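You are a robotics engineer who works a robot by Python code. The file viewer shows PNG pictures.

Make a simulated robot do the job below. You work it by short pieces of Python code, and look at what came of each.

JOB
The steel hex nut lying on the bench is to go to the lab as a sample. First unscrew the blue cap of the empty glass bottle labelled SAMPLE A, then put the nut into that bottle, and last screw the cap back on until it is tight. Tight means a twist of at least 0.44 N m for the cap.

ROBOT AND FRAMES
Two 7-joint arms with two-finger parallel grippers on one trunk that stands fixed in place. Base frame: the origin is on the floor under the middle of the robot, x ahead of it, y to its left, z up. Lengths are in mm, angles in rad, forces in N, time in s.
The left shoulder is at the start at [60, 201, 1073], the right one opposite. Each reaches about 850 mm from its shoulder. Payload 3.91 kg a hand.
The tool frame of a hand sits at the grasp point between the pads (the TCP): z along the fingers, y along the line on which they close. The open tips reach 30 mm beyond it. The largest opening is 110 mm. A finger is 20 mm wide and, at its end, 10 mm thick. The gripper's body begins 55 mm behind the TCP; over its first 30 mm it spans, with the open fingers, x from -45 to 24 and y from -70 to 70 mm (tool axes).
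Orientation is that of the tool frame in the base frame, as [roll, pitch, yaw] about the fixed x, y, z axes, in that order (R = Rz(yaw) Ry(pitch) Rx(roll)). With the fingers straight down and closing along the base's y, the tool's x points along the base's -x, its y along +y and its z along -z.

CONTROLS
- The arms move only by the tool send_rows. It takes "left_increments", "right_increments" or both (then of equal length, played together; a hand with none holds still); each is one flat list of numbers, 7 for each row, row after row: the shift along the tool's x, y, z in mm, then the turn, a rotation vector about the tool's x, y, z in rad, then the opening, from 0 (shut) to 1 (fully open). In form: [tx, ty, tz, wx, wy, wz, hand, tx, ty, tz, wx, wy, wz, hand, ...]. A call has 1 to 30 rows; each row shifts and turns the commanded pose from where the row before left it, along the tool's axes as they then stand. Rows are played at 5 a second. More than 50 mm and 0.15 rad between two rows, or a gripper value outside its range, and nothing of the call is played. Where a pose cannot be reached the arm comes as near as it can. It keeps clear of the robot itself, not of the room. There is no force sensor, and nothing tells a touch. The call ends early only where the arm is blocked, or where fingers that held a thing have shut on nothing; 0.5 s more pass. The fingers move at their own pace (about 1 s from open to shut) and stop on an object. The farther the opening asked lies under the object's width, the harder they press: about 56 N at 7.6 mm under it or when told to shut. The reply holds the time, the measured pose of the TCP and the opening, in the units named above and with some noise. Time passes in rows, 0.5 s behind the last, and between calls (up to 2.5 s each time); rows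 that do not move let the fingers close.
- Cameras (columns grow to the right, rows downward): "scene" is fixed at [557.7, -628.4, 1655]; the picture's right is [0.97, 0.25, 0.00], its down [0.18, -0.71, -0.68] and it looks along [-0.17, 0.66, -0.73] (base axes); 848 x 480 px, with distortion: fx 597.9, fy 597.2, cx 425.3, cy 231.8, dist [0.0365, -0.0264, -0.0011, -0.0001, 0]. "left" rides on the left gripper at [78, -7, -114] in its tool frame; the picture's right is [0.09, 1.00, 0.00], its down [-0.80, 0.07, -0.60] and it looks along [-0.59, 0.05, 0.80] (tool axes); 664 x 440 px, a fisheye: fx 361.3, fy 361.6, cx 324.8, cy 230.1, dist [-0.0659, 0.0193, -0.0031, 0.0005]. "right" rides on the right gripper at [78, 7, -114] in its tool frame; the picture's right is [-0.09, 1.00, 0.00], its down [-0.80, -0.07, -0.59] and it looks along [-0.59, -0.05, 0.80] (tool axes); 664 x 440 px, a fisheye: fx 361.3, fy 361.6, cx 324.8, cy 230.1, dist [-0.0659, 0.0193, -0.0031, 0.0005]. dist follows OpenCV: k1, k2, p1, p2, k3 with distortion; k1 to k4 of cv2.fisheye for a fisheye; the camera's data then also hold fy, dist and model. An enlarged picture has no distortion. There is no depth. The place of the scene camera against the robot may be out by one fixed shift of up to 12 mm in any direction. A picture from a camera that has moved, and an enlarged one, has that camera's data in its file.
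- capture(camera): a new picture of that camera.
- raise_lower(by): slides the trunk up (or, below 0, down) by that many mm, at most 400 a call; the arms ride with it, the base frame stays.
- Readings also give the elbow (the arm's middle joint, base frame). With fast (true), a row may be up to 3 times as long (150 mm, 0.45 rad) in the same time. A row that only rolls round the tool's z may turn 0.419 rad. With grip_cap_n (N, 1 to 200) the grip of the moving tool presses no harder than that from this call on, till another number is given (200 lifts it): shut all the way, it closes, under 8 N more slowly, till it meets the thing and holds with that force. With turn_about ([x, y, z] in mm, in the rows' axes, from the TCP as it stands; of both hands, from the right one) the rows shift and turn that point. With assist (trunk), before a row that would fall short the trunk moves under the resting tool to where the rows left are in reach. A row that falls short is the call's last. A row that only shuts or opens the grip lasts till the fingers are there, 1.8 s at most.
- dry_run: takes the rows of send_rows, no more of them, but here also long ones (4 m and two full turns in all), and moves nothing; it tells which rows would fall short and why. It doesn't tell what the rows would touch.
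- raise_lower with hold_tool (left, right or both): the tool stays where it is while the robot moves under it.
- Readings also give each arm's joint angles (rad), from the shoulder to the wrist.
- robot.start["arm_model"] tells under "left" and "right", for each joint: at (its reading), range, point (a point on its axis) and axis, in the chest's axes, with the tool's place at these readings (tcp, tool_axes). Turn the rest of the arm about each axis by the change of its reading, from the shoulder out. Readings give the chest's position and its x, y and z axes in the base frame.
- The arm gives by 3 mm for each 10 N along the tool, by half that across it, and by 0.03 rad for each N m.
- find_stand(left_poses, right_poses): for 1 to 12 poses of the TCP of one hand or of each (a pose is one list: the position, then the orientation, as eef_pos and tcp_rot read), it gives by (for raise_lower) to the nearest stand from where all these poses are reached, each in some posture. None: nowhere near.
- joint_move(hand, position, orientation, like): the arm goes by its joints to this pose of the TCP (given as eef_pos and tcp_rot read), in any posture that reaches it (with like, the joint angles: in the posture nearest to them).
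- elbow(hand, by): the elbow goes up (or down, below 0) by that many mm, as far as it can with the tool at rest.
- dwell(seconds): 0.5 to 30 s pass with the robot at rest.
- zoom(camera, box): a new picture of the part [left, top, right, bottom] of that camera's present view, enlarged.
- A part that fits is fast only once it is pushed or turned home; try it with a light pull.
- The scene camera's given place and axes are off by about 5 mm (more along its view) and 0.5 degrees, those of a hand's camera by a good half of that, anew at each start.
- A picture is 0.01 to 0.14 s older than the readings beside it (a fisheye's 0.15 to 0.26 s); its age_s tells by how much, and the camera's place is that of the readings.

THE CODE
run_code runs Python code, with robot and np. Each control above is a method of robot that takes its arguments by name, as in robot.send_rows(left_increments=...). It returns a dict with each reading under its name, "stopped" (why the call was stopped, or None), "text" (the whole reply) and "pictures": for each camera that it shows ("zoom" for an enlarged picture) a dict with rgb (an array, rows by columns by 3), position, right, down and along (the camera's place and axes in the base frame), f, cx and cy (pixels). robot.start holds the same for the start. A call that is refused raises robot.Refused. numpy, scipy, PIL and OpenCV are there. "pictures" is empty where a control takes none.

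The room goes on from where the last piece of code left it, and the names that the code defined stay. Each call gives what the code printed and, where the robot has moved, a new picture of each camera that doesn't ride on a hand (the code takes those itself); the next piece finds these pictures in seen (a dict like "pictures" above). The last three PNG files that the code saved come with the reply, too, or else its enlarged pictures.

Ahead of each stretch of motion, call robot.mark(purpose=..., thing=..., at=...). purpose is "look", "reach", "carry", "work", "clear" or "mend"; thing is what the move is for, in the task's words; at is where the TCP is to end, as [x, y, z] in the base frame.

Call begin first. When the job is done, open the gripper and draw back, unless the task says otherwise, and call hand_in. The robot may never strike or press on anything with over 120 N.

Request:
begin()

```text
The code runs in /workdir/runs/start0.
clock: 0.0
left_eef_pos: [377.5, 4.9, 1290.0]
left_tcp_rot: [3.141, -0.002, -3.141]
left_opening: 110.1
left_joint angles: [-0.922, 0.449, -0.195, 1.047, -0.182, 1.885, 0.696]
left_elbow: [148.5, 196.0, 1397.5]
right_eef_pos: [334.2, -295.6, 1312.8]
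right_tcp_rot: [3.14, -0.002, 3.141]
right_opening: 110.0
right_joint angles: [0.086, -0.033, 0.304, 1.232, -0.365, 1.993, 0.075]
right_elbow: [47.8, -318.1, 1389.8]
trunk travel left (down, up): [-517.0, 73.0]
chest position: [0.1, 0.2, 1072.0]
chest axes: [[1.0, -0.0002, -0.0012], [0.0002, 1.0, 0.0007], [0.0012, -0.0007, 1.0]]
at 0 s; pictures: scene
```

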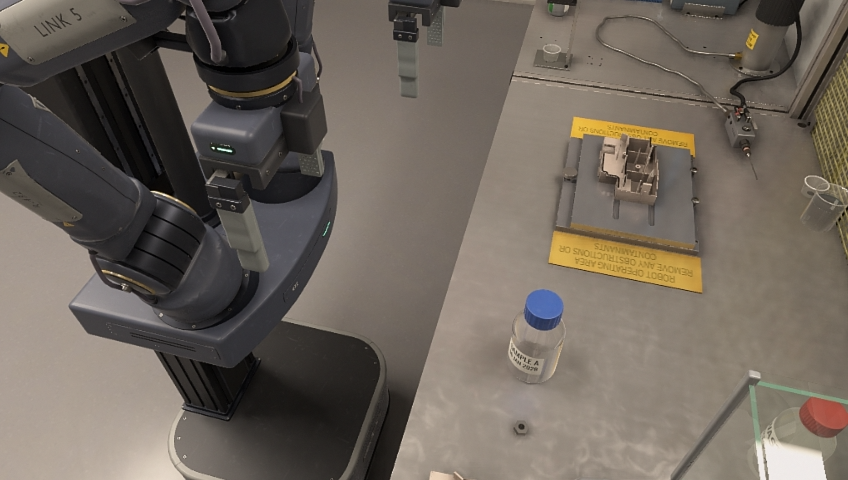

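```python
import cv2, json
from PIL import Image
print(robot.start.keys())
print(robot.start['arm_model'])
print({k:v for k,v in robot.start['pictures']['scene'].items() if k!='rgb'})
def save(p,name): Image.fromarray(p['rgb'] if isinstance(p,dict) else p).save(name)
L0=robot.capture(camera='left')['pictures']['left']; R0=robot.capture(camera='right')['pictures']['right']
print({k:v for k,v in L0.items() if k!='rgb'})
print({k:v for k,v in R0.items() if k!='rgb'})
z=robot.zoom(camera='scene',box=[440,275,640,455]); Z0=z['pictures']['zoom']
print({k:v for k,v in Z0.items() if k!='rgb'}, Z0['rgb'].shape)
save(L0,'L0.png');save(R0,'R0.png');save(Z0,'Z0.png')
```

```text
dict_keys(['stopped', 'text', 'clock', 'left_eef_pos', 'left_tcp_rot', 'left_opening', 'left_joint angles', 'left_elbow', 'right_eef_pos', 'right_tcp_rot', 'right_opening', 'right_joint angles', 'right_elbow', 'trunk travel left (down, up)', 'chest position', 'chest axes', 'pictures', 'arm_model'])
{'left': {'at': [-0.92101, 0.4489, -0.19618, 1.04755, -0.18186, 1.88565, 0.69726], 'range': [[-2.25147, 2.25147], [-1.46608, 2.05949], [-2.56563, 2.56563], [0.03491, 2.6529], [-2.86234, 2.86234], [-2.00713, 2.00713], [-3.00197, 3.00197]], 'point': [[58.9, 146.9, -151.0], [58.7, 202.1, 0.2], [85.2, 200.6, 98.0], [147.1, 197.1, 326.4], [219.8, 136.1, 357.4], [374.4, 6.6, 423.4], [374.5, 6.6, 353.4]], 'axis': [[-0.0011, 0.3436, 0.9391], [0.7964, 0.5682, -0.2069], [-0.2614, 0.015, -0.9651], [0.6748, 0.7178, -0.1717], [-0.7284, 0.6105, -0.311], [0.6423, 0.7665, 0.0002], [-0.0013, 0.0007, 1.0]], 'slides': [False, False, False, False, False, False, False], 'tcp': [374.6, 6.5, 218.4], 'tool_axes': [[-1.0, 0.0002, -0.0013], [0.0002, 1.0, -0.0007], [0.0013, -0.0007, -1.0]]}, 'right': {'at': [0.08552, -0.03334, 0.30351, 1.23238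, -0.36442, 1.99334, 0.07575], 'range': [[-2.25147, 2.25147], [-1.46608, 2.05949], [-2.56563, 2.56563], [0.03491, 2.6529], [-2.86234, 2.86234], [-2.00713, 2.00713], [-3.00197, 3.00197]], 'point': [[58.9, -145.6, -150.8], [58.7, -200.7, 0.4], [55.3, -235.1, 95.8], [47.2, -315.4, 318.2], [137.9, -308.5, 359.2], [330.8, -293.9, 446.4], [330.8, -293.9, 376.4]], 'axis': [[0.0011, 0.3423, -0.9396], [0.0849, 0.9362, 0.3411], [-0.0342, -0.3394, 0.94], [-0.2165, 0.9207, 0.3246], [0.909, 0.0688, 0.4112], [-0.0754, 0.9972, -0.0004], [0.0012, -0.0003, -1.0]], 'slides': [False, False, False, False, False, False, False], 'tcp': [331.0, -294.0, 241.4], 'tool_axes': [[-1.0, 0.0002, -0.0012], [0.0002, 1.0, -0.0003], [0.0012, -0.0003, -1.0]]}}
{'position': array([ 557.7, -628.4, 1655. ]), 'right': array([0.9684, 0.2495, 0.    ]), 'down': array([ 0.1826, -0.7089, -0.6813]), 'along': array([-0.17  ,  0.6597, -0.732 ]), 'f': 597.9, 'cx': 425.3, 'cy': 231.8, 'fy': 597.2, 'dist': array([ 0.0365, -0.0264, -0.0011, -0.0001,  0.    ]), 'model': 'radial', 'age_s': 0.082}
{'position': array([ 300.6,   -3.3, 1404.5]), 'right': array([-0.0867,  0.9963,  0.    ]), 'down': array([0.8023, 0.0697, 0.5929]), 'along': array([ 0.5906,  0.0515, -0.8053]), 'f': 361.3, 'cx': 324.8, 'cy': 230.1, 'fy': 361.6, 'dist': array([-0.0659,  0.0193, -0.0031,  0.0005]), 'model': 'fisheye', 'age_s': 0.229}
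{'position': array([ 255.6, -289. , 1426.9]), 'right': array([8.830e-02, 9.961e-01, 5.000e-04]), 'down': array([ 0.8011, -0.0713,  0.5943]), 'along': array([ 0.592 , -0.0521, -0.8043]), 'f': 361.3, 'cx': 324.8, 'cy': 230.1, 'fy': 361.6, 'dist': array([-0.0659,  0.0193, -0.0031,  0.0005]), 'model': 'fisheye', 'age_s': 0.184}
{'position': array([ 557.7, -628.4, 1655. ]), 'right': array([0.9684, 0.2495, 0.    ]), 'down': array([ 0.1826, -0.7089, -0.6813]), 'along': array([-0.17  ,  0.6597, -0.732 ]), 'f': 1604.1, 'cx': 117.4, 'cy': -116.0, 'age_s': 0.082} (482, 848, 3)
at 0 s; pictures: L0.png, R0.png, Z0.png
```

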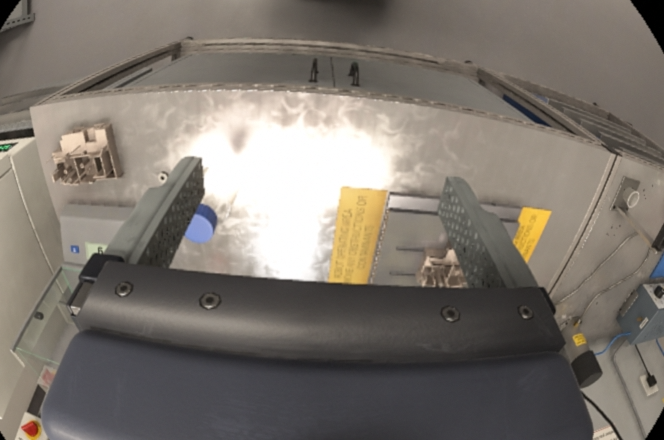

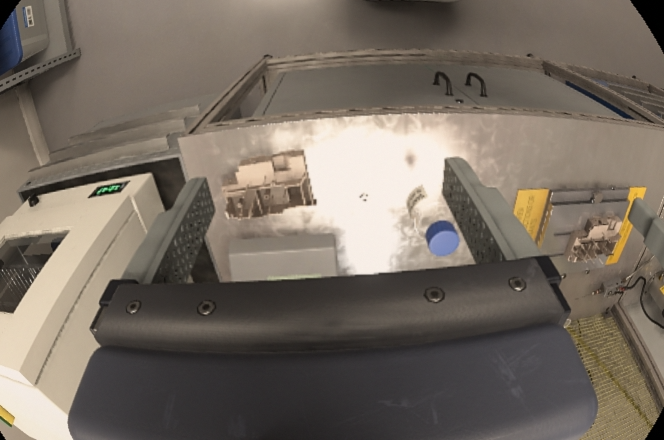

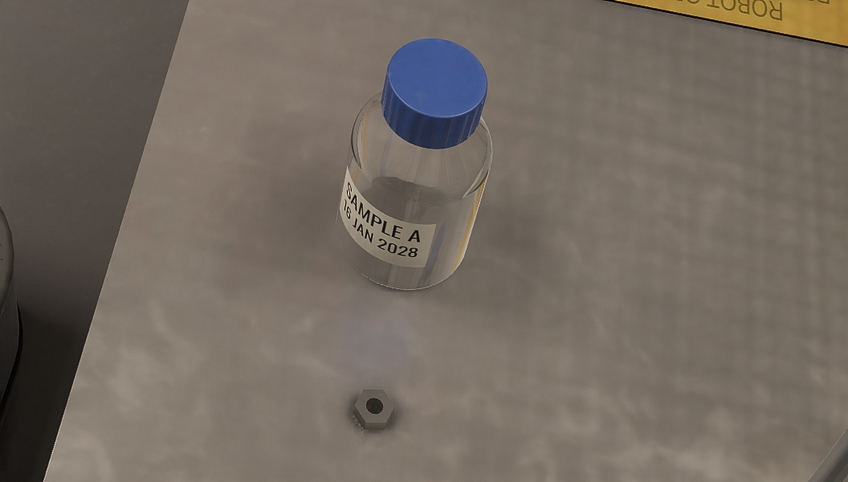

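```python
from scipy.spatial.transform import Rotation as Rot
def ray(p,u,v):
    K=np.array([[p['f'],0,p['cx']],[0,p.get('fy',p['f']),p['cy']],[0,0,1.]])
    pt=np.array([[[u,v]]],float)
    m=p.get('model')
    if m=='fisheye': x,y=cv2.fisheye.undistortPoints(pt,K,np.array(p['dist'],float))[0,0]
    elif m=='radial': x,y=cv2.undistortPoints(pt,K,np.array(p['dist'],float))[0,0]
    else: x,y=(u-p['cx'])/p['f'],(v-p['cy'])/p.get('fy',p['f'])
    d=x*np.array(p['right'])+y*np.array(p['down'])+np.array(p['along'])
    return np.array(p['position'],float),d/np.linalg.norm(d)
def proj(p,P):
    P=np.atleast_2d(np.array(P,float))-np.array(p['position'])
    C=np.stack([P@np.array(p['right']),P@np.array(p['down']),P@np.array(p['along'])],1)
    K=np.array([[p['f'],0,p['cx']],[0,p.get('fy',p['f']),p['cy']],[0,0,1.]])
    m=p.get('model')
    if m=='fisheye': return cv2.fisheye.projectPoints(C[None],np.zeros(3),np.zeros(3),K,np.array(p['dist'],float))[0][0]
    if m=='radial': return cv2.projectPoints(C,np.zeros(3),np.zeros(3),K,np.array(p['dist'],float))[0][:,0]
    return np.stack([C[:,0]/C[:,2]*K[0,0]+K[0,2],C[:,1]/C[:,2]*K[1,1]+K[1,2]],1)
def tri(rays):
    A=np.zeros((3,3));b=np.zeros(3)
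    for o,d in rays:
        M=np.eye(3)-np.outer(d,d);A+=M;b+=M@o
    P=np.linalg.solve(A,b)
    return P,[float(np.linalg.norm((np.eye(3)-np.outer(d,d))@(P-o))) for o,d in rays]
def onz(p,u,v,z):
    o,d=ray(p,u,v);return o+d*(z-o[2])/d[2]
def zoom(cam,box,name=None):
    p=robot.zoom(camera=cam,box=[int(b) for b in box])['pictures']['zoom']
    if name: save(p,name)
    return p
ZS=zoom('scene',[470,280,610,445],'ZS.png')
ZL=zoom('left',[140,150,260,250],'ZL.png')
ZR=zoom('right',[345,170,475,270],'ZR.png')
for p in (ZS,ZL,ZR): print(p['rgb'].shape,{k:v for k,v in p.items() if k!='rgb'})
```

```text
(482, 848, 3) {'position': array([ 557.7, -628.4, 1655. ]), 'right': array([0.9684, 0.2495, 0.    ]), 'down': array([ 0.1826, -0.7089, -0.6813]), 'along': array([-0.17  ,  0.6597, -0.732 ]), 'f': 1749.4, 'cx': 89.3, 'cy': -140.9, 'age_s': 0.082}
(664, 664, 3) {'position': array([ 300.6,   -3.3, 1404.5]), 'right': array([-0.0867,  0.9963,  0.    ]), 'down': array([0.8023, 0.0697, 0.5929]), 'along': array([ 0.5906,  0.0515, -0.8053]), 'f': 1642.2, 'cx': 962.4, 'cy': 489.6, 'age_s': 0.229}
(664, 664, 3) {'position': array([ 255.6, -289. , 1426.9]), 'right': array([8.830e-02, 9.961e-01, 5.000e-04]), 'down': array([ 0.8011, -0.0713,  0.5943]), 'along': array([ 0.592 , -0.0521, -0.8043]), 'f': 1673.7, 'cx': -93.6, 'cy': 383.4, 'age_s': 0.184}
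at 0 s; pictures: ZS.png, ZL.png, ZR.png
```

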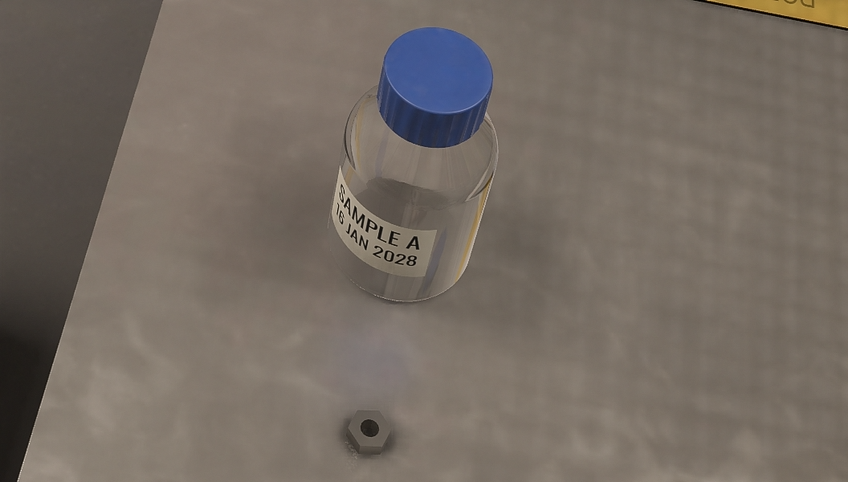

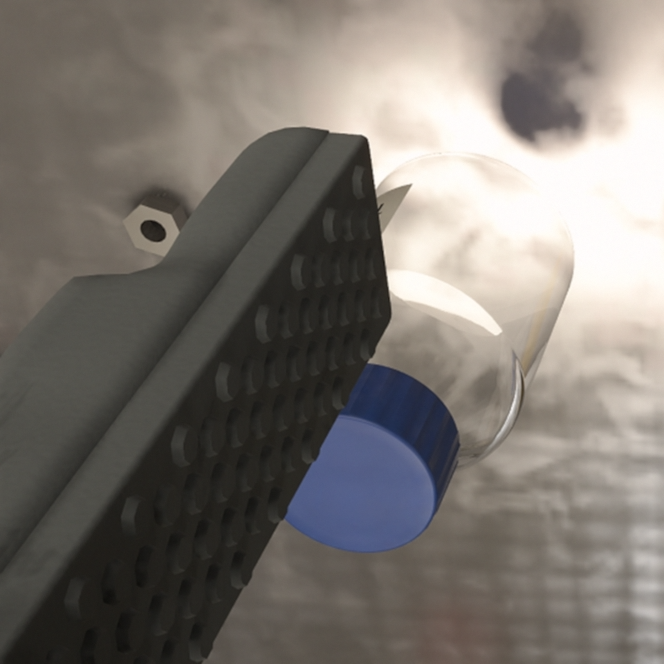

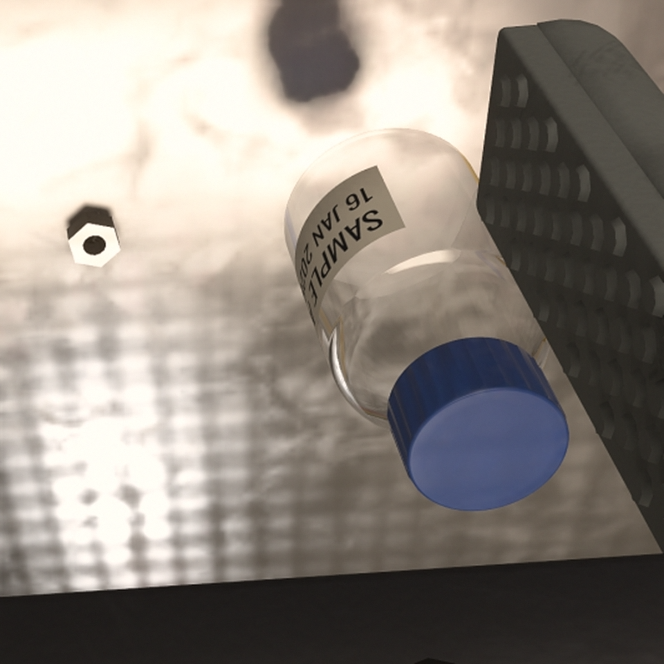

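```python
cap=[ray(ZS,438,70.5),ray(ZL,357,483),ray(ZR,488.5,448.5)]
nut=[ray(ZS,369.5,428),ray(ZL,153,231),ray(ZR,94,244.5)]
for n,r in (('cap',cap),('nut',nut)):
    print(n,tri(r)); print(tri(r[1:])); print(tri([r[0],r[2]]));print(tri([r[0],r[1]]))
a=zoom('right',[150,100,560,290],'a.png')
b=zoom('scene',[380,200,848,480],'b.png')
c=zoom('left',[0,80,400,340],'c.png')
```

```text
cap (array([ 589.51987547, -146.29518538, 1029.10010477]), [3.5989599229118556, 4.013499699737274, 5.770293920823795])
(array([ 578.41869402, -145.16982712, 1041.74112081]), [0.276705707740052, 0.2767057077400269])
(array([ 593.79286561, -139.56030114, 1020.50229483]), [2.4073017380051414, 2.4073017380050556])
(array([ 590.94666394, -149.88954508, 1028.43325467]), [1.8108024876854438, 1.8108024876856192])
nut (array([ 589.58000449, -253.65465025,  896.20371811]), [3.77167543035127, 4.926888614638014, 5.463250784062273])
(array([ 577.78684113, -249.60052774,  913.22196552]), [0.023079655248863764, 0.023079655249031116])
(array([ 594.33552903, -248.47294838,  885.25611359]), [1.3059701436997018, 1.305970143699725])
(array([ 590.36703877, -257.00910538,  896.45045291]), [3.1357031416736403, 3.1357031416733734])
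at 0 s; pictures: a.png, b.png, c.png
```

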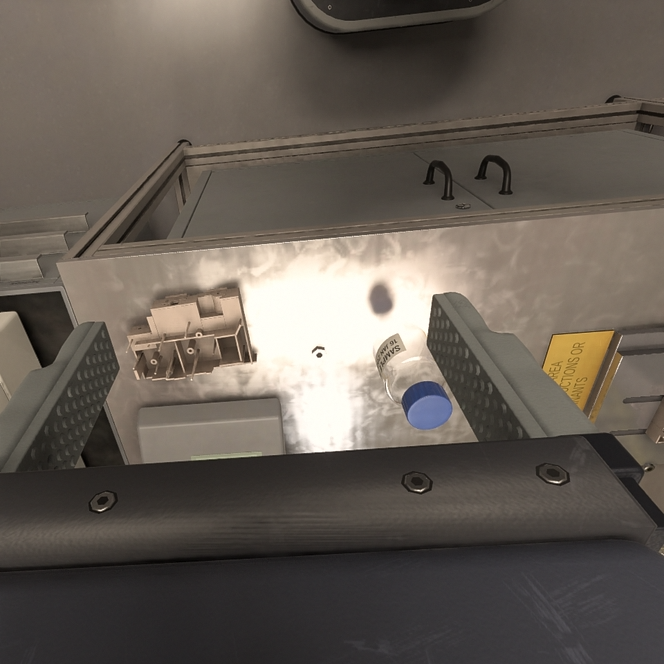

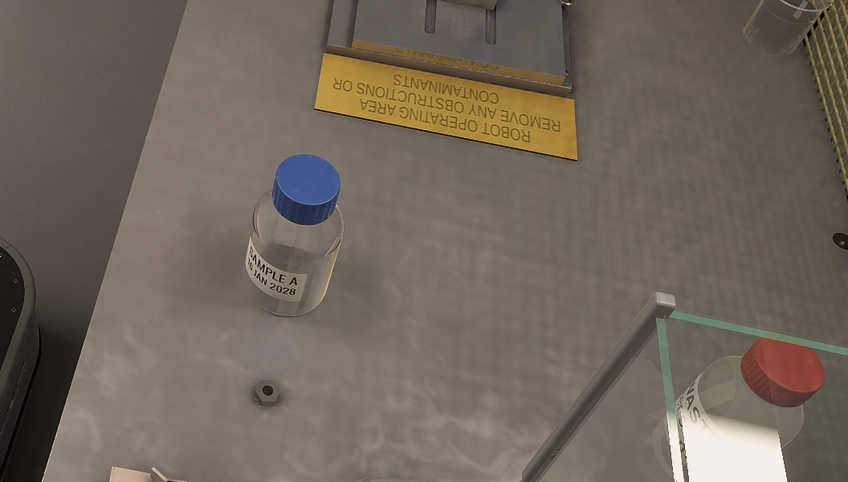

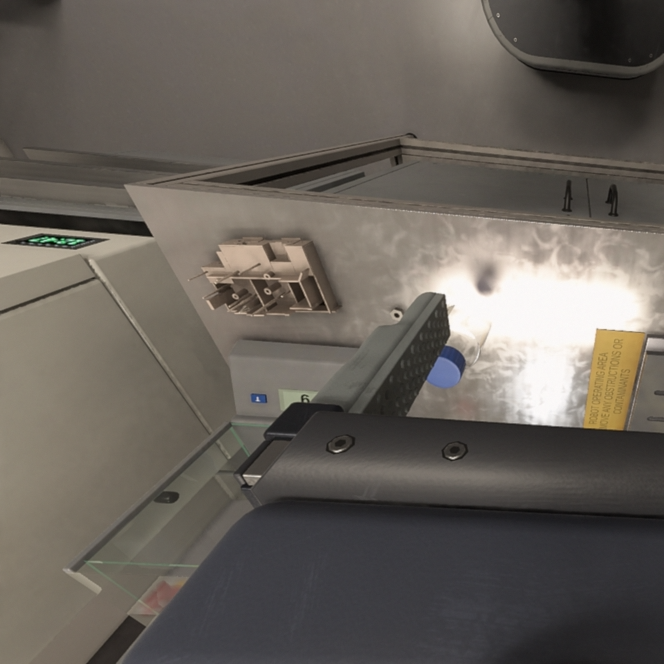

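```python
def pose(r,h): return np.array(r[h+'_eef_pos'],float),Rot.from_euler('xyz',r[h+'_tcp_rot']).as_matrix()
def tips(r,h):
    p,R=pose(r,h);o=r[h+'_opening']/2
    return np.array([p+R@np.array([sx*10,sy*(o+t),30]) for sy in(-1,1) for t in (0,10) for sx in (-1,1)])
def draw(p,pts,name=None,col=(255,0,0),img=None,r=2):
    im=np.ascontiguousarray(p['rgb']).copy() if img is None else img
    for u,v in proj(p,pts):
        if abs(u)<5000 and abs(v)<5000: cv2.circle(im,(int(round(u*16)),int(round(v*16))),int(r*16),col,-1,cv2.LINE_AA,4)
    if name: save(im,name)
    return im
S0=robot.start
FL=zoom('scene',[350,10,490,110]); FR=zoom('scene',[190,200,330,280]); FR2=zoom('scene',[240,120,380,200])
draw(FL,tips(S0,'left'),'a.png');draw(FR,tips(S0,'right'),'b.png');draw(FR2,tips(S0,'right'),'c.png')
print(proj(FL,tips(S0,'left')),proj(FR,tips(S0,'right')),proj(FR2,tips(S0,'right')))
r=robot.capture(camera='scene');print(r['text'],r.keys())
```

```text
[[364.01683723 358.74702135]
 [284.40011954 346.99508683]
 [352.77302578 381.68714596]
 [272.45674928 369.71315603]
 [475.11596911 132.07762742]
 [402.47000382 122.40858034]
 [484.18066208 113.58343735]
 [412.10813602 104.0754173 ]] [[ 409.43341429  320.74220419]
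 [ 275.65706895  293.07987059]
 [ 377.26361147  375.1065459 ]
 [ 241.90801117  346.69602342]
 [ 713.77637703 -193.57256841]
 [ 595.24967459 -214.64766655]
 [ 737.61640266 -233.86026638]
 [ 620.30788277 -254.45691776]] [[110.13341429 801.64220419]
 [-23.64293105 773.97987059]
 [ 77.96361147 856.0065459 ]
 [-57.39198883 827.59602342]
 [414.47637703 287.32743159]
 [295.94967459 266.25233345]
 [438.31640266 247.03973362]
 [321.00788277 226.44308224]]
taken dict_keys(['stopped', 'text', 'taken', 'pictures'])
at 0 s; pictures: a.png, b.png, c.png
```

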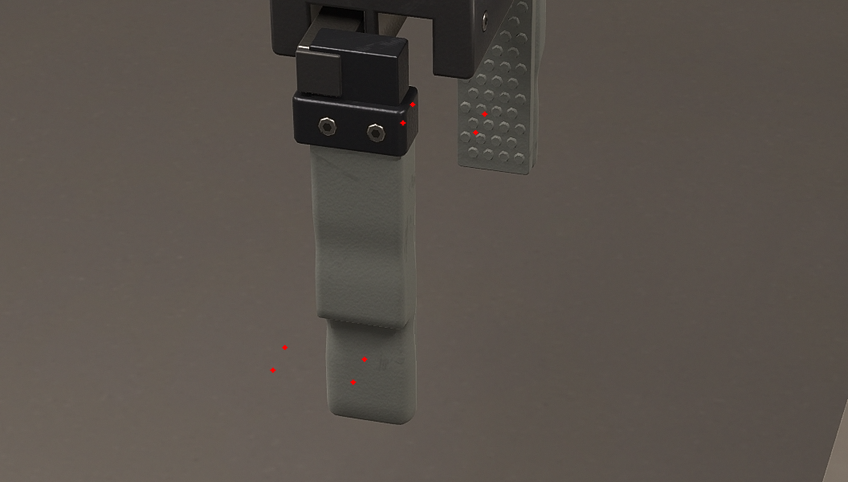

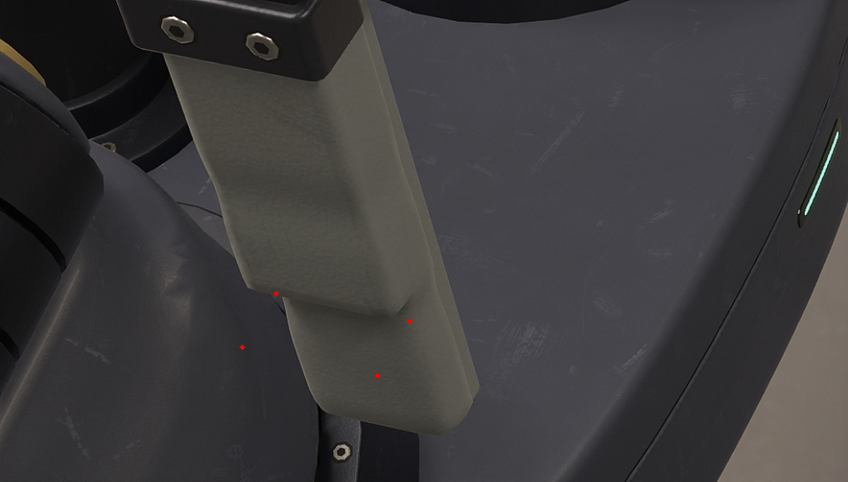

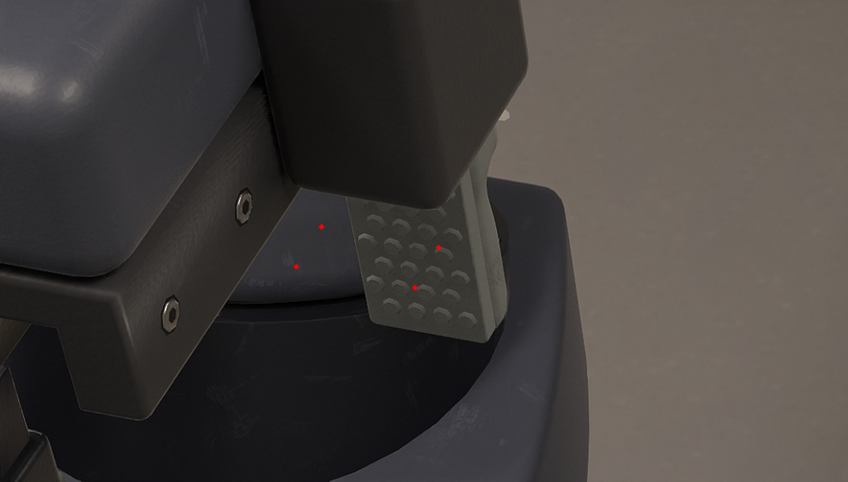

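```python
HL1=zoom('left',[160,140,240,220]);HL2=zoom('left',[410,160,490,240]);HR1=zoom('right',[170,160,250,240]);HR2=zoom('right',[410,140,490,220])
a=np.hstack([draw(HL1,tips(S0,'left')),draw(HL2,tips(S0,'left'))]);save(a,'a.png')
a=np.hstack([draw(HR1,tips(S0,'right')),draw(HR2,tips(S0,'right'))]);save(a,'b.png')
np.set_printoptions(precision=3,suppress=True,linewidth=160)
print(proj(HL1,tips(S0,'left'))[:2],proj(HL2,tips(S0,'left'))[4:6],proj(HR1,tips(S0,'right'))[:2],proj(HR2,tips(S0,'right'))[4:6])
```

```text
[[449.772 423.863]
 [415.472 147.548]] [[208.084 393.198]
 [294.838 131.105]] [[402.814 409.021]
 [318.118 149.726]] [[234.835 441.729]
 [270.514 168.336]]
at 0 s; pictures: a.png, b.png
```

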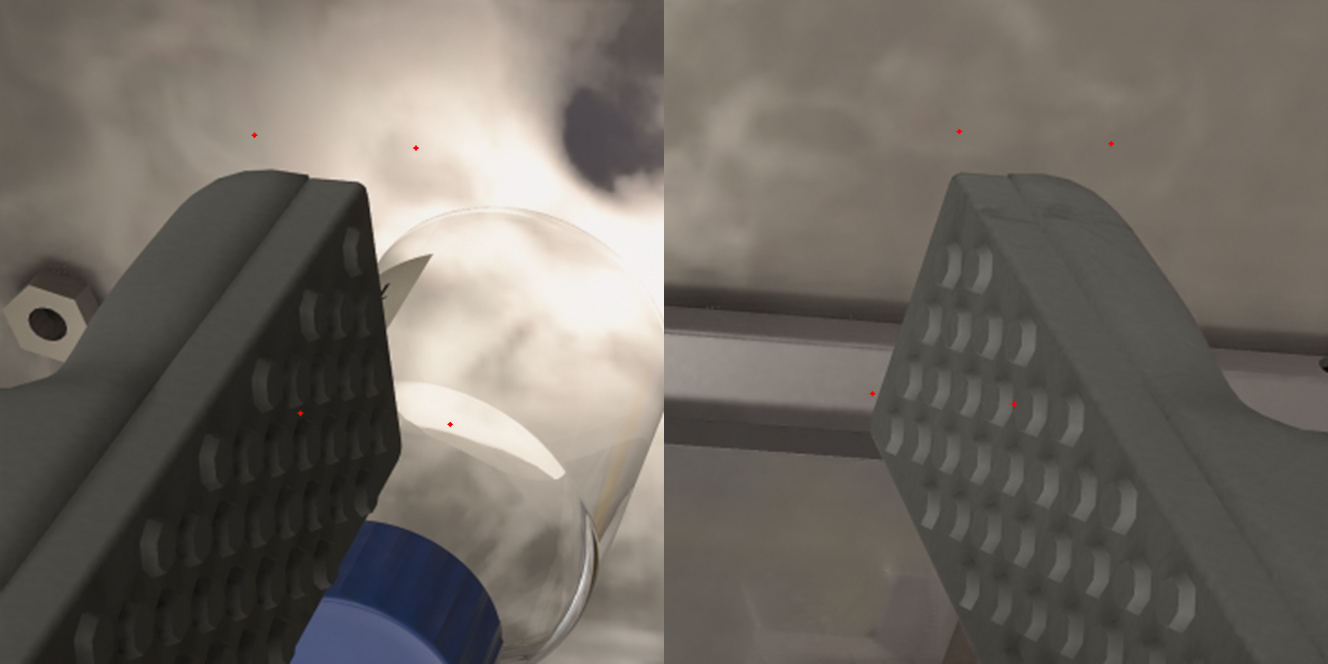

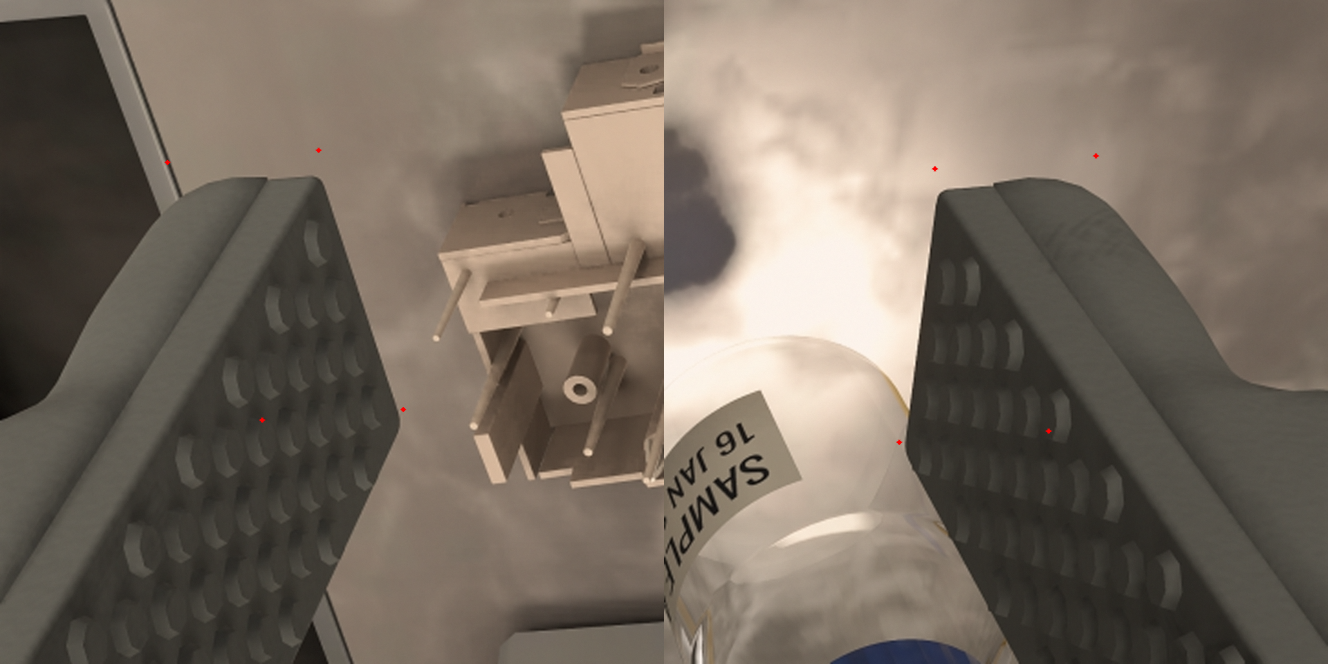

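```python
YS=zoom('scene',[500,105,760,305],'a.png');YL=zoom('left',[320,170,570,300],'b.png');YR=zoom('right',[505,170,664,280],'c.png')
for h,p in (('left',L0),('right',R0)):
    t,R=pose(S0,h);print(R.T@(p['position']-t),R.T@p['right'],R.T@p['down'],R.T@p['along'])
```

```text
[  77.134   -8.087 -114.351] [0.086 0.996 0.001] [-0.801  0.07  -0.594] [-0.592  0.051  0.804]
[  78.832    6.735 -113.932] [-0.088  0.996  0.001] [-0.8   -0.07  -0.596] [-0.594 -0.053  0.803]
at 0 s; pictures: a.png, b.png, c.png
```

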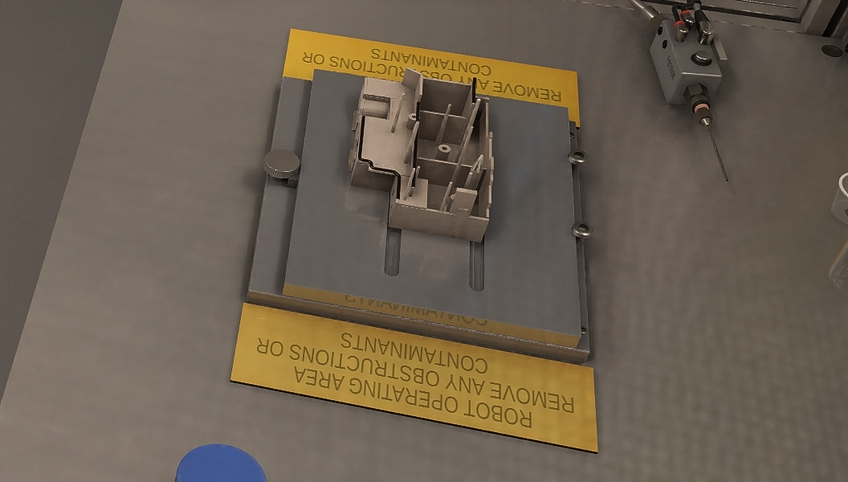

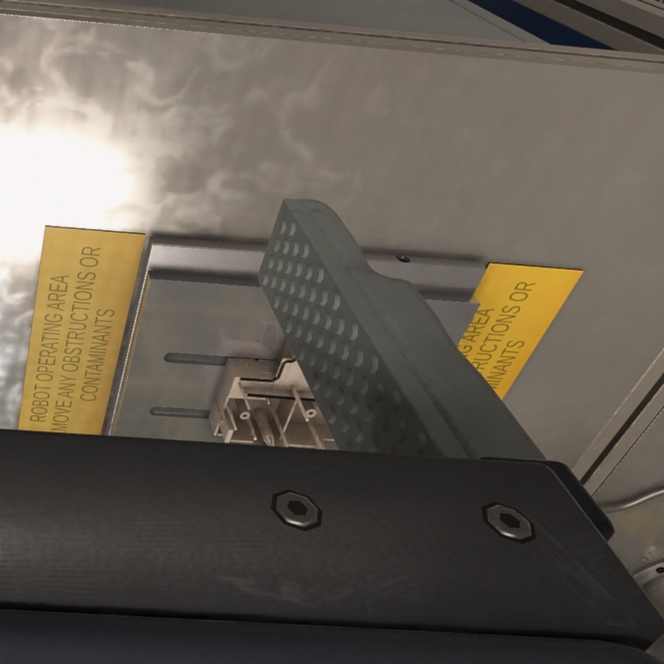

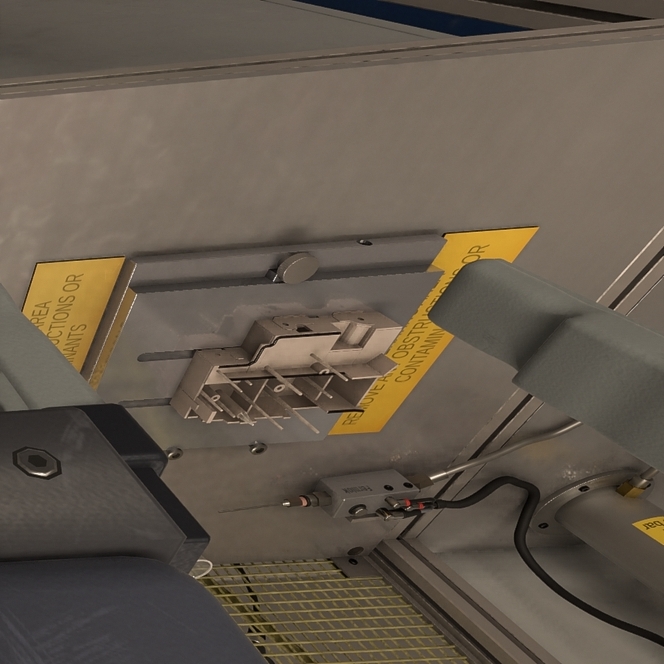

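```python
from scipy.optimize import least_squares
OBS=[]  # (cam, pic, name, u, v, sigma_px)
def ob(cam,p,name,u,v,s=1.0): OBS.append((cam,{k:x for k,x in p.items() if k!='rgb'},name,u,v,s))
ob('scene',ZS,'cap',438,70.5);ob('left',ZL,'cap',357,483,3);ob('right',ZR,'cap',488.5,448.5,1.5)
ob('scene',ZS,'nut',369.5,428);ob('left',ZL,'nut',153,231);ob('right',ZR,'nut',94,244.5)
ob('scene',YS,'y1',230.5,380);ob('left',YL,'y1',45.5,226.5);ob('right',YR,'y1',36,263)
ob('scene',YS,'y2',243.5,303);ob('left',YL,'y2',145.5,234);ob('right',YR,'y2',125,257.5)
ob('scene',YS,'y3',290.5,29.5);ob('left',YL,'y3',583,269.5);ob('right',YR,'y3',539,227)
ob('scene',YS,'y4',576.5,71.5);ob('right',YR,'y4',380,432)
ob('scene',YS,'knob',282,161);ob('right',YR,'knob',299,267.5)
ob('scene',YS,'boss',444.5,148.5);ob('right',YR,'boss',281,388.5)
FIX=[] # (cam,pic,world point,u,v,sigma_mm)
def tipc(r,h,sx,sy):
    p,R=pose(r,h);return p+R@np.array([sx*10,sy*(r[h+'_opening']/2+0.6),29.7])
def fx(cam,p,P,u,v,s): FIX.append((cam,{k:x for k,x in p.items() if k!='rgb'},np.array(P),u,v,s))
fx('scene',FL,tipc(S0,'left',1,1),458,166.5,1);fx('scene',FL,tipc(S0,'left',-1,1),529,175,1)
fx('scene',FR2,tipc(S0,'right',1,1),370,322.5,1);fx('scene',FR2,tipc(S0,'right',-1,1),489,344,1);fx('scene',FR,tipc(S0,'right',-1,-1),480,390,1)
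fx('left',HL1,tipc(S0,'left',1,-1),365,182,1);fx('left',HL1,tipc(S0,'left',-1,-1),402,455,1)
fx('left',HL2,tipc(S0,'left',1,1),954-664,172,1);fx('left',HL2,tipc(S0,'left',-1,1),870-664,428,1)
fx('right',HR1,tipc(S0,'right',1,-1),319,175,1);fx('right',HR1,tipc(S0,'right',-1,-1),401,426,1)
fx('right',HR2,tipc(S0,'right',1,1),939-664,190,1);fx('right',HR2,tipc(S0,'right',-1,1),905-664,460,1)
CAMS=['scene','left','right']
CAL={c:np.zeros(6) for c in CAMS}
def corr(cam,p,x=None):
    x=CAL[cam] if x is None else x
    M=np.stack([p['right'],p['down'],p['along']],1)
    q=dict(p);q['position']=np.array(p['position'])+M@x[:3]
    M2=M@Rot.from_rotvec(x[3:]).as_matrix()
    q['right'],q['down'],q['along']=M2.T
    return q
def BA(extra=None,verbose=True):
    names=sorted({o[2] for o in OBS})
    P0=[tri([ray(corr(c,p),u,v) for c,p,n,u,v,s in OBS if n==nm])[0] for nm in names]
    def res(x):
        cal={c:x[6*i:6*i+6] for i,c in enumerate(CAMS)};P={n:x[18+3*i:21+3*i] for i,n in enumerate(names)}
        r=[]
        for c,p,n,u,v,s in OBS: r+=list((proj(corr(c,p,cal[c]),P[n])[0]-[u,v])/s)
        for c,p,W,u,v,s in FIX:
            r+=list((proj(corr(c,p,cal[c]),W)[0]-[u,v])*np.linalg.norm(W-p['position'])/p['f']/s)
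        r+=list(cal['scene']/[9,9,11,.007,.007,.007])
        for c in CAMS[1:]: r+=list(cal[c]/[2,2,3,.004,.004,.004])
        r+=[(P[k][2]-P['y1'][2])/0.5 for k in('y2','y3','y4')]
        if extra: r+=extra(P)
        return np.array(r)
    s=least_squares(res,np.concatenate([CAL[c] for c in CAMS]+P0),x_scale='jac')
    sd=np.sqrt(np.diag(np.linalg.inv(s.jac.T@s.jac)))
    for i,c in enumerate(CAMS): CAL[c]=s.x[6*i:6*i+6]; print(c,CAL[c][:3],CAL[c][3:]*1000)
    P={n:s.x[18+3*i:21+3*i] for i,n in enumerate(names)}
    for i,n in enumerate(names): print(n,P[n],sd[18+3*i:21+3*i])
    print('cost',s.cost,len(s.fun)); 
    if verbose: print(s.fun.round(1))
    return P
PT=BA()
```

```text
scene [-6.992 -6.323  0.778] [ 6.996 -7.291 -6.461]
left [ 1.351 -2.319  2.101] [-0.029  1.339 -1.074]
right [-0.09  -0.572 -1.668] [ 2.391  0.25  -0.424]
boss [705.875 281.093 947.203] [2.058 3.276 2.876]
cap [ 577.978 -143.694 1038.987] [1.196 0.864 1.525]
knob [589.665 260.538 923.945] [1.719 3.192 2.964]
nut [ 579.061 -248.958  907.231] [1.549 0.947 2.219]
y1 [579.423  49.393 900.799] [1.501 1.507 2.329]
y2 [579.611 125.429 900.827] [1.516 1.769 2.32 ]
y3 [580.761 470.395 900.762] [1.769 3.474 2.411]
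y4 [822.413 471.972 900.834] [2.604 3.664 2.389]
cost 7.987053851801458 89
[ 0.3  0.  -0.6 -0.   0.3 -0.3 -0.3 -0.1  0.3  0.1 -0.4  0.1 -0.1  0.4 -0.2 -0.3  0.8  0.6  0.1 -0.   0.1  0.2 -0.1 -0.4 -0.1 -0.5 -0.1 -0.1 -0.2  0.   0.2
 -0.2 -0.1 -0.4 -0.4  1.3  0.9  0.7  0.2 -0.8 -0.6 -0.5 -0.5 -0.3 -0.   0.1  0.1  0.1 -0.   0.1  0.5 -0.3  0.2 -0.3  0.3  0.   0.2 -0.4 -0.1  0.1 -0.1 -0.3
  0.   0.1 -0.2  0.1 -0.3  0.  -0.8 -0.7  0.1  1.  -1.  -0.9  0.7 -1.2  0.7 -0.   0.3 -0.3 -0.  -0.3 -0.6  0.6  0.1 -0.1  0.1 -0.1  0.1]
at 0 s; pictures: none, as the robot has not moved
```

```python
def circ(c,r,z,n=60): 
    a=np.linspace(0,2*np.pi,n,endpoint=False);return np.stack([c[0]+r*np.cos(a),c[1]+r*np.sin(a),np.full(n,z)],1)
C=PT['cap']
Z1=zoom('scene',[490,283,590,390]);q=corr('scene',Z1)
pts=np.vstack([circ(C,23.7,1039),circ(C,24,1016),circ(C,35,990),circ(C,35,902)])
draw(q,pts,'a.png',r=0.8)
draw(corr('right',ZR),pts,'b.png',r=0.8)
N1=zoom('scene',[490,405,552,450]);save(N1,'c.png')
sc=corr('scene',S0['pictures']['scene'])
print('edge',onz(sc,392,478,900),onz(sc,512,78,900))
r0=corr('right',R0);l0=corr('left',L0)
print('part',onz(r0,305,151,900),onz(r0,316,205,900),onz(r0,225,215,930))
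print('balance',onz(r0,335,234,900),onz(r0,230,238,900))
print('glass corner',[onz(sc,753,376,z) for z in (1150,1200,1250)])
print('nut',[onz(corr('scene',ZS),u,v,907.5) for u,v in ((360,410),(381,411),(391,429),(379,447),(358,446),(348,427))])
```

```text
edge [ 433.198 -354.46   900.   ] [430.041 586.695 900.   ]
part [ 482.624 -340.486  900.   ] [ 585.827 -333.252  900.   ] [ 571.832 -488.203  930.   ]
balance [ 651.233 -305.02   900.   ] [ 643.44  -503.535  900.   ]
glass corner [array([ 772.8  , -263.082, 1150.   ]), array([ 750.868, -298.667, 1200.   ]), array([ 728.935, -334.252, 1250.   ])]
nut [array([ 573.693, -241.707,  907.5  ]), array([ 582.997, -239.717,  907.5  ]), array([ 588.636, -247.124,  907.5  ]), array([ 584.667, -256.97 ,  907.5  ]), array([ 575.501, -258.938,  907.5  ]), array([ 569.728, -251.199,  907.5  ])]
at 0 s; pictures: a.png, b.png, c.png
```

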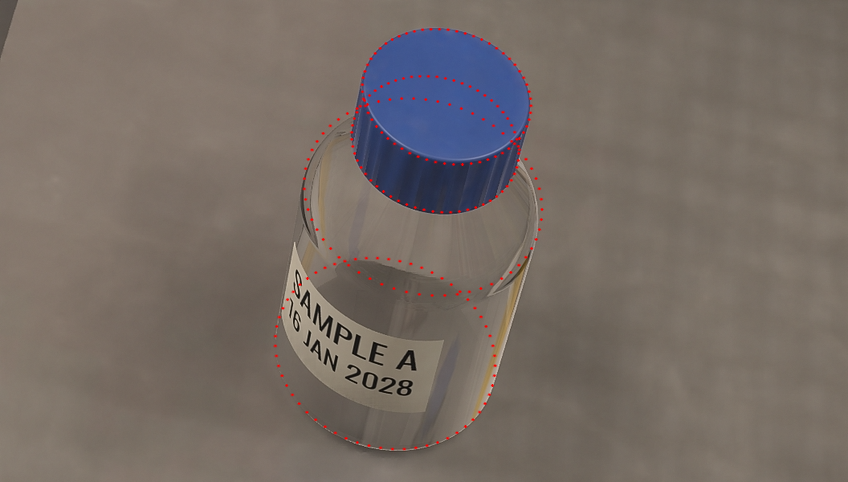

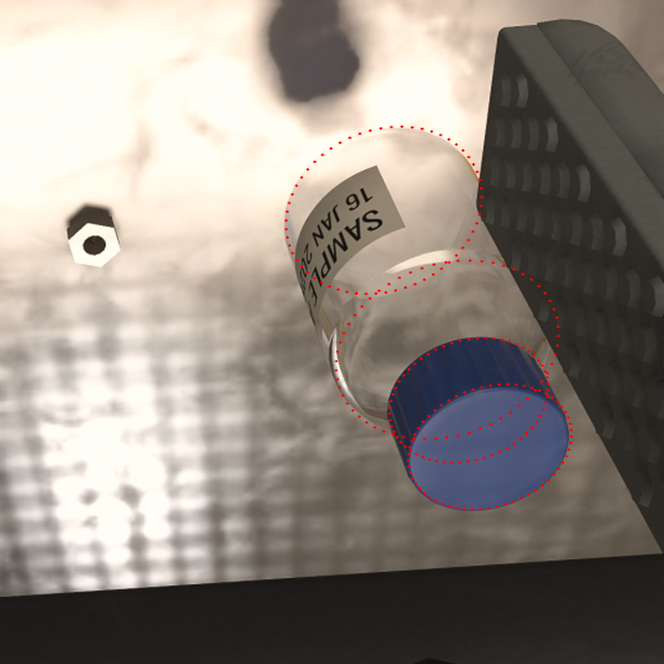

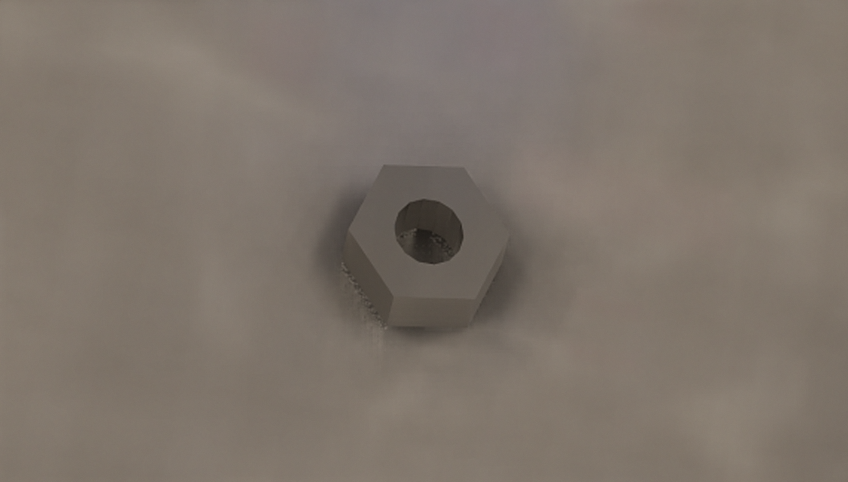

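```python
AM=robot.start['arm_model']
def fk(h,q,chest=(0.1,0.2,1072.)):
    m=AM[h];R=np.eye(3);t=np.array(chest,float);pts=[];axs=[]
    for i in range(7):
        p=np.array(m['point'][i]);a=np.array(m['axis'][i]);a=a/np.linalg.norm(a)
        pts.append(R@p+t);axs.append(R@a)
        Ri=Rot.from_rotvec(a*(q[i]-m['at'][i])).as_matrix()
        t=t+R@(p-Ri@p);R=R@Ri
    return R@np.array(m['tcp'])+t,R@np.array(m['tool_axes']).T,np.array(pts),np.array(axs)
def ikstep(h,q,P,Rt,it=30):
    q=np.array(q,float);lo,hi=np.array(AM[h]['range']).T
    for _ in range(it):
        p,R,pts,axs=fk(h,q)
        e=np.r_[(P-p)/300,Rot.from_matrix(Rt@R.T).as_rotvec()]
        if np.linalg.norm(e)<1e-4:break
        J=np.vstack([np.cross(axs,p-pts).T/300,axs.T])
        dq=J.T@np.linalg.solve(J@J.T+1e-3*np.eye(6),e)
        free=~(((q+dq)<lo+.02)|((q+dq)>hi-.02))
        J=J*free;dq=J.T@np.linalg.solve(J@J.T+1e-3*np.eye(6),e)
        q=np.clip(q+dq*min(1,.3/(abs(dq).max()+1e-9)),lo+.02,hi-.02)
    return q,np.linalg.norm(e)
def Rdown(az):
    a=np.radians(az);x=np.array([np.cos(a),np.sin(a),0]);z=np.array([0,0,-1.]);return np.stack([x,np.cross(z,x),z],1)
def Rside(az,tilt):
    a,t=np.radians(az),np.radians(tilt);h=np.array([np.cos(a),np.sin(a),0]);u=np.array([0,0,1.])
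    z=h*np.cos(t)-u*np.sin(t);x=h*np.sin(t)+u*np.cos(t);return np.stack([x,np.cross(z,x),z],1)
def rows_from(p0,R0,path):
    out=[];p,R=p0,R0
    for P,Q,o in path:
        out+=list(R.T@(P-p))+list(Rot.from_matrix(R.T@Q).as_rotvec())+[o];p,R=P,Q
    return [float(x) for x in out]
pL0,RL0=pose(S0,'left');pR0,RR0=pose(S0,'right')
def leftpath(az,tilt,sgn,n=30,back=90):
    Rg=Rside(az,tilt);G=np.array([578,-143.7,945])-Rg[:,2]*8
    pre=G-Rg[:,2]*back
    # start = Rside(az,90) rolled about z by phi0
    phi0=Rot.from_matrix(Rside(az,90).T@RL0).as_rotvec()[2]
    if np.sign(phi0)!=sgn: phi0+=sgn*2*np.pi
    path=[]
    for s in np.linspace(0,1,n+1)[1:]:
        Q=Rside(az,90+(tilt-90)*s)@Rot.from_rotvec([0,0,phi0*(1-s)]).as_matrix()
        path.append((pL0+(pre-pL0)*s,Q,1.0))
    for s in (.33,.66,1): path.append((pre+(G-pre)*s,Rg,1.0))
    return path,phi0
for az in (-35,-50,-65):
  for sgn in (1,-1):
    path,phi0=leftpath(az,15,sgn);q=np.array(S0['left_joint angles']);mx=0;me=0
    for P,Q,o in path:
        q2,e=ikstep('left',q,P,Q);mx=max(mx,abs(q2-q).max());me=max(me,e);q=q2
    print(az,sgn,round(phi0,2),q,round(mx,2),round(me,4),fk('left',q)[2][3])
    d=robot.dry_run(left_increments=rows_from(pL0,RL0,path[1:30:2]+path[30:]));print(d['text'])
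```

```text
-35 1 2.53 [-0.598  1.115 -0.133  1.721 -0.022 -0.811  2.965] 0.12 0.0 [ 309.496   92.923 1270.829]
every row is in reach
-35 -1 -3.75 [-1.322  1.751 -1.254  1.72  -0.123 -0.905 -1.899] 0.52 0.0001 [ 140.519 -121.152 1126.314]
every row is in reach
-50 1 2.27 [ 0.303  1.456  0.995  1.672  0.087 -0.462  1.586] 0.22 0.0001 [ 379.442  309.627 1074.455]
every row is in reach
-50 -1 -4.01 [-0.656  1.138 -0.381  1.672 -0.554 -0.855 -2.836] 0.21 0.0001 [ 301.73    75.327 1269.999]
every row is in reach
-65 1 2.01 [-0.003  1.157  0.407  1.543  1.883  0.445  0.184] 0.14 0.0001 [ 368.275  248.089 1200.403]
every row is in reach
-65 -1 -4.28 [ 0.003  1.16   0.417  1.544 -1.26  -0.438 -2.963] 0.31 0.0001 [ 368.61   249.662 1199.018]
every row is in reach
at 0 s; pictures: scene
```

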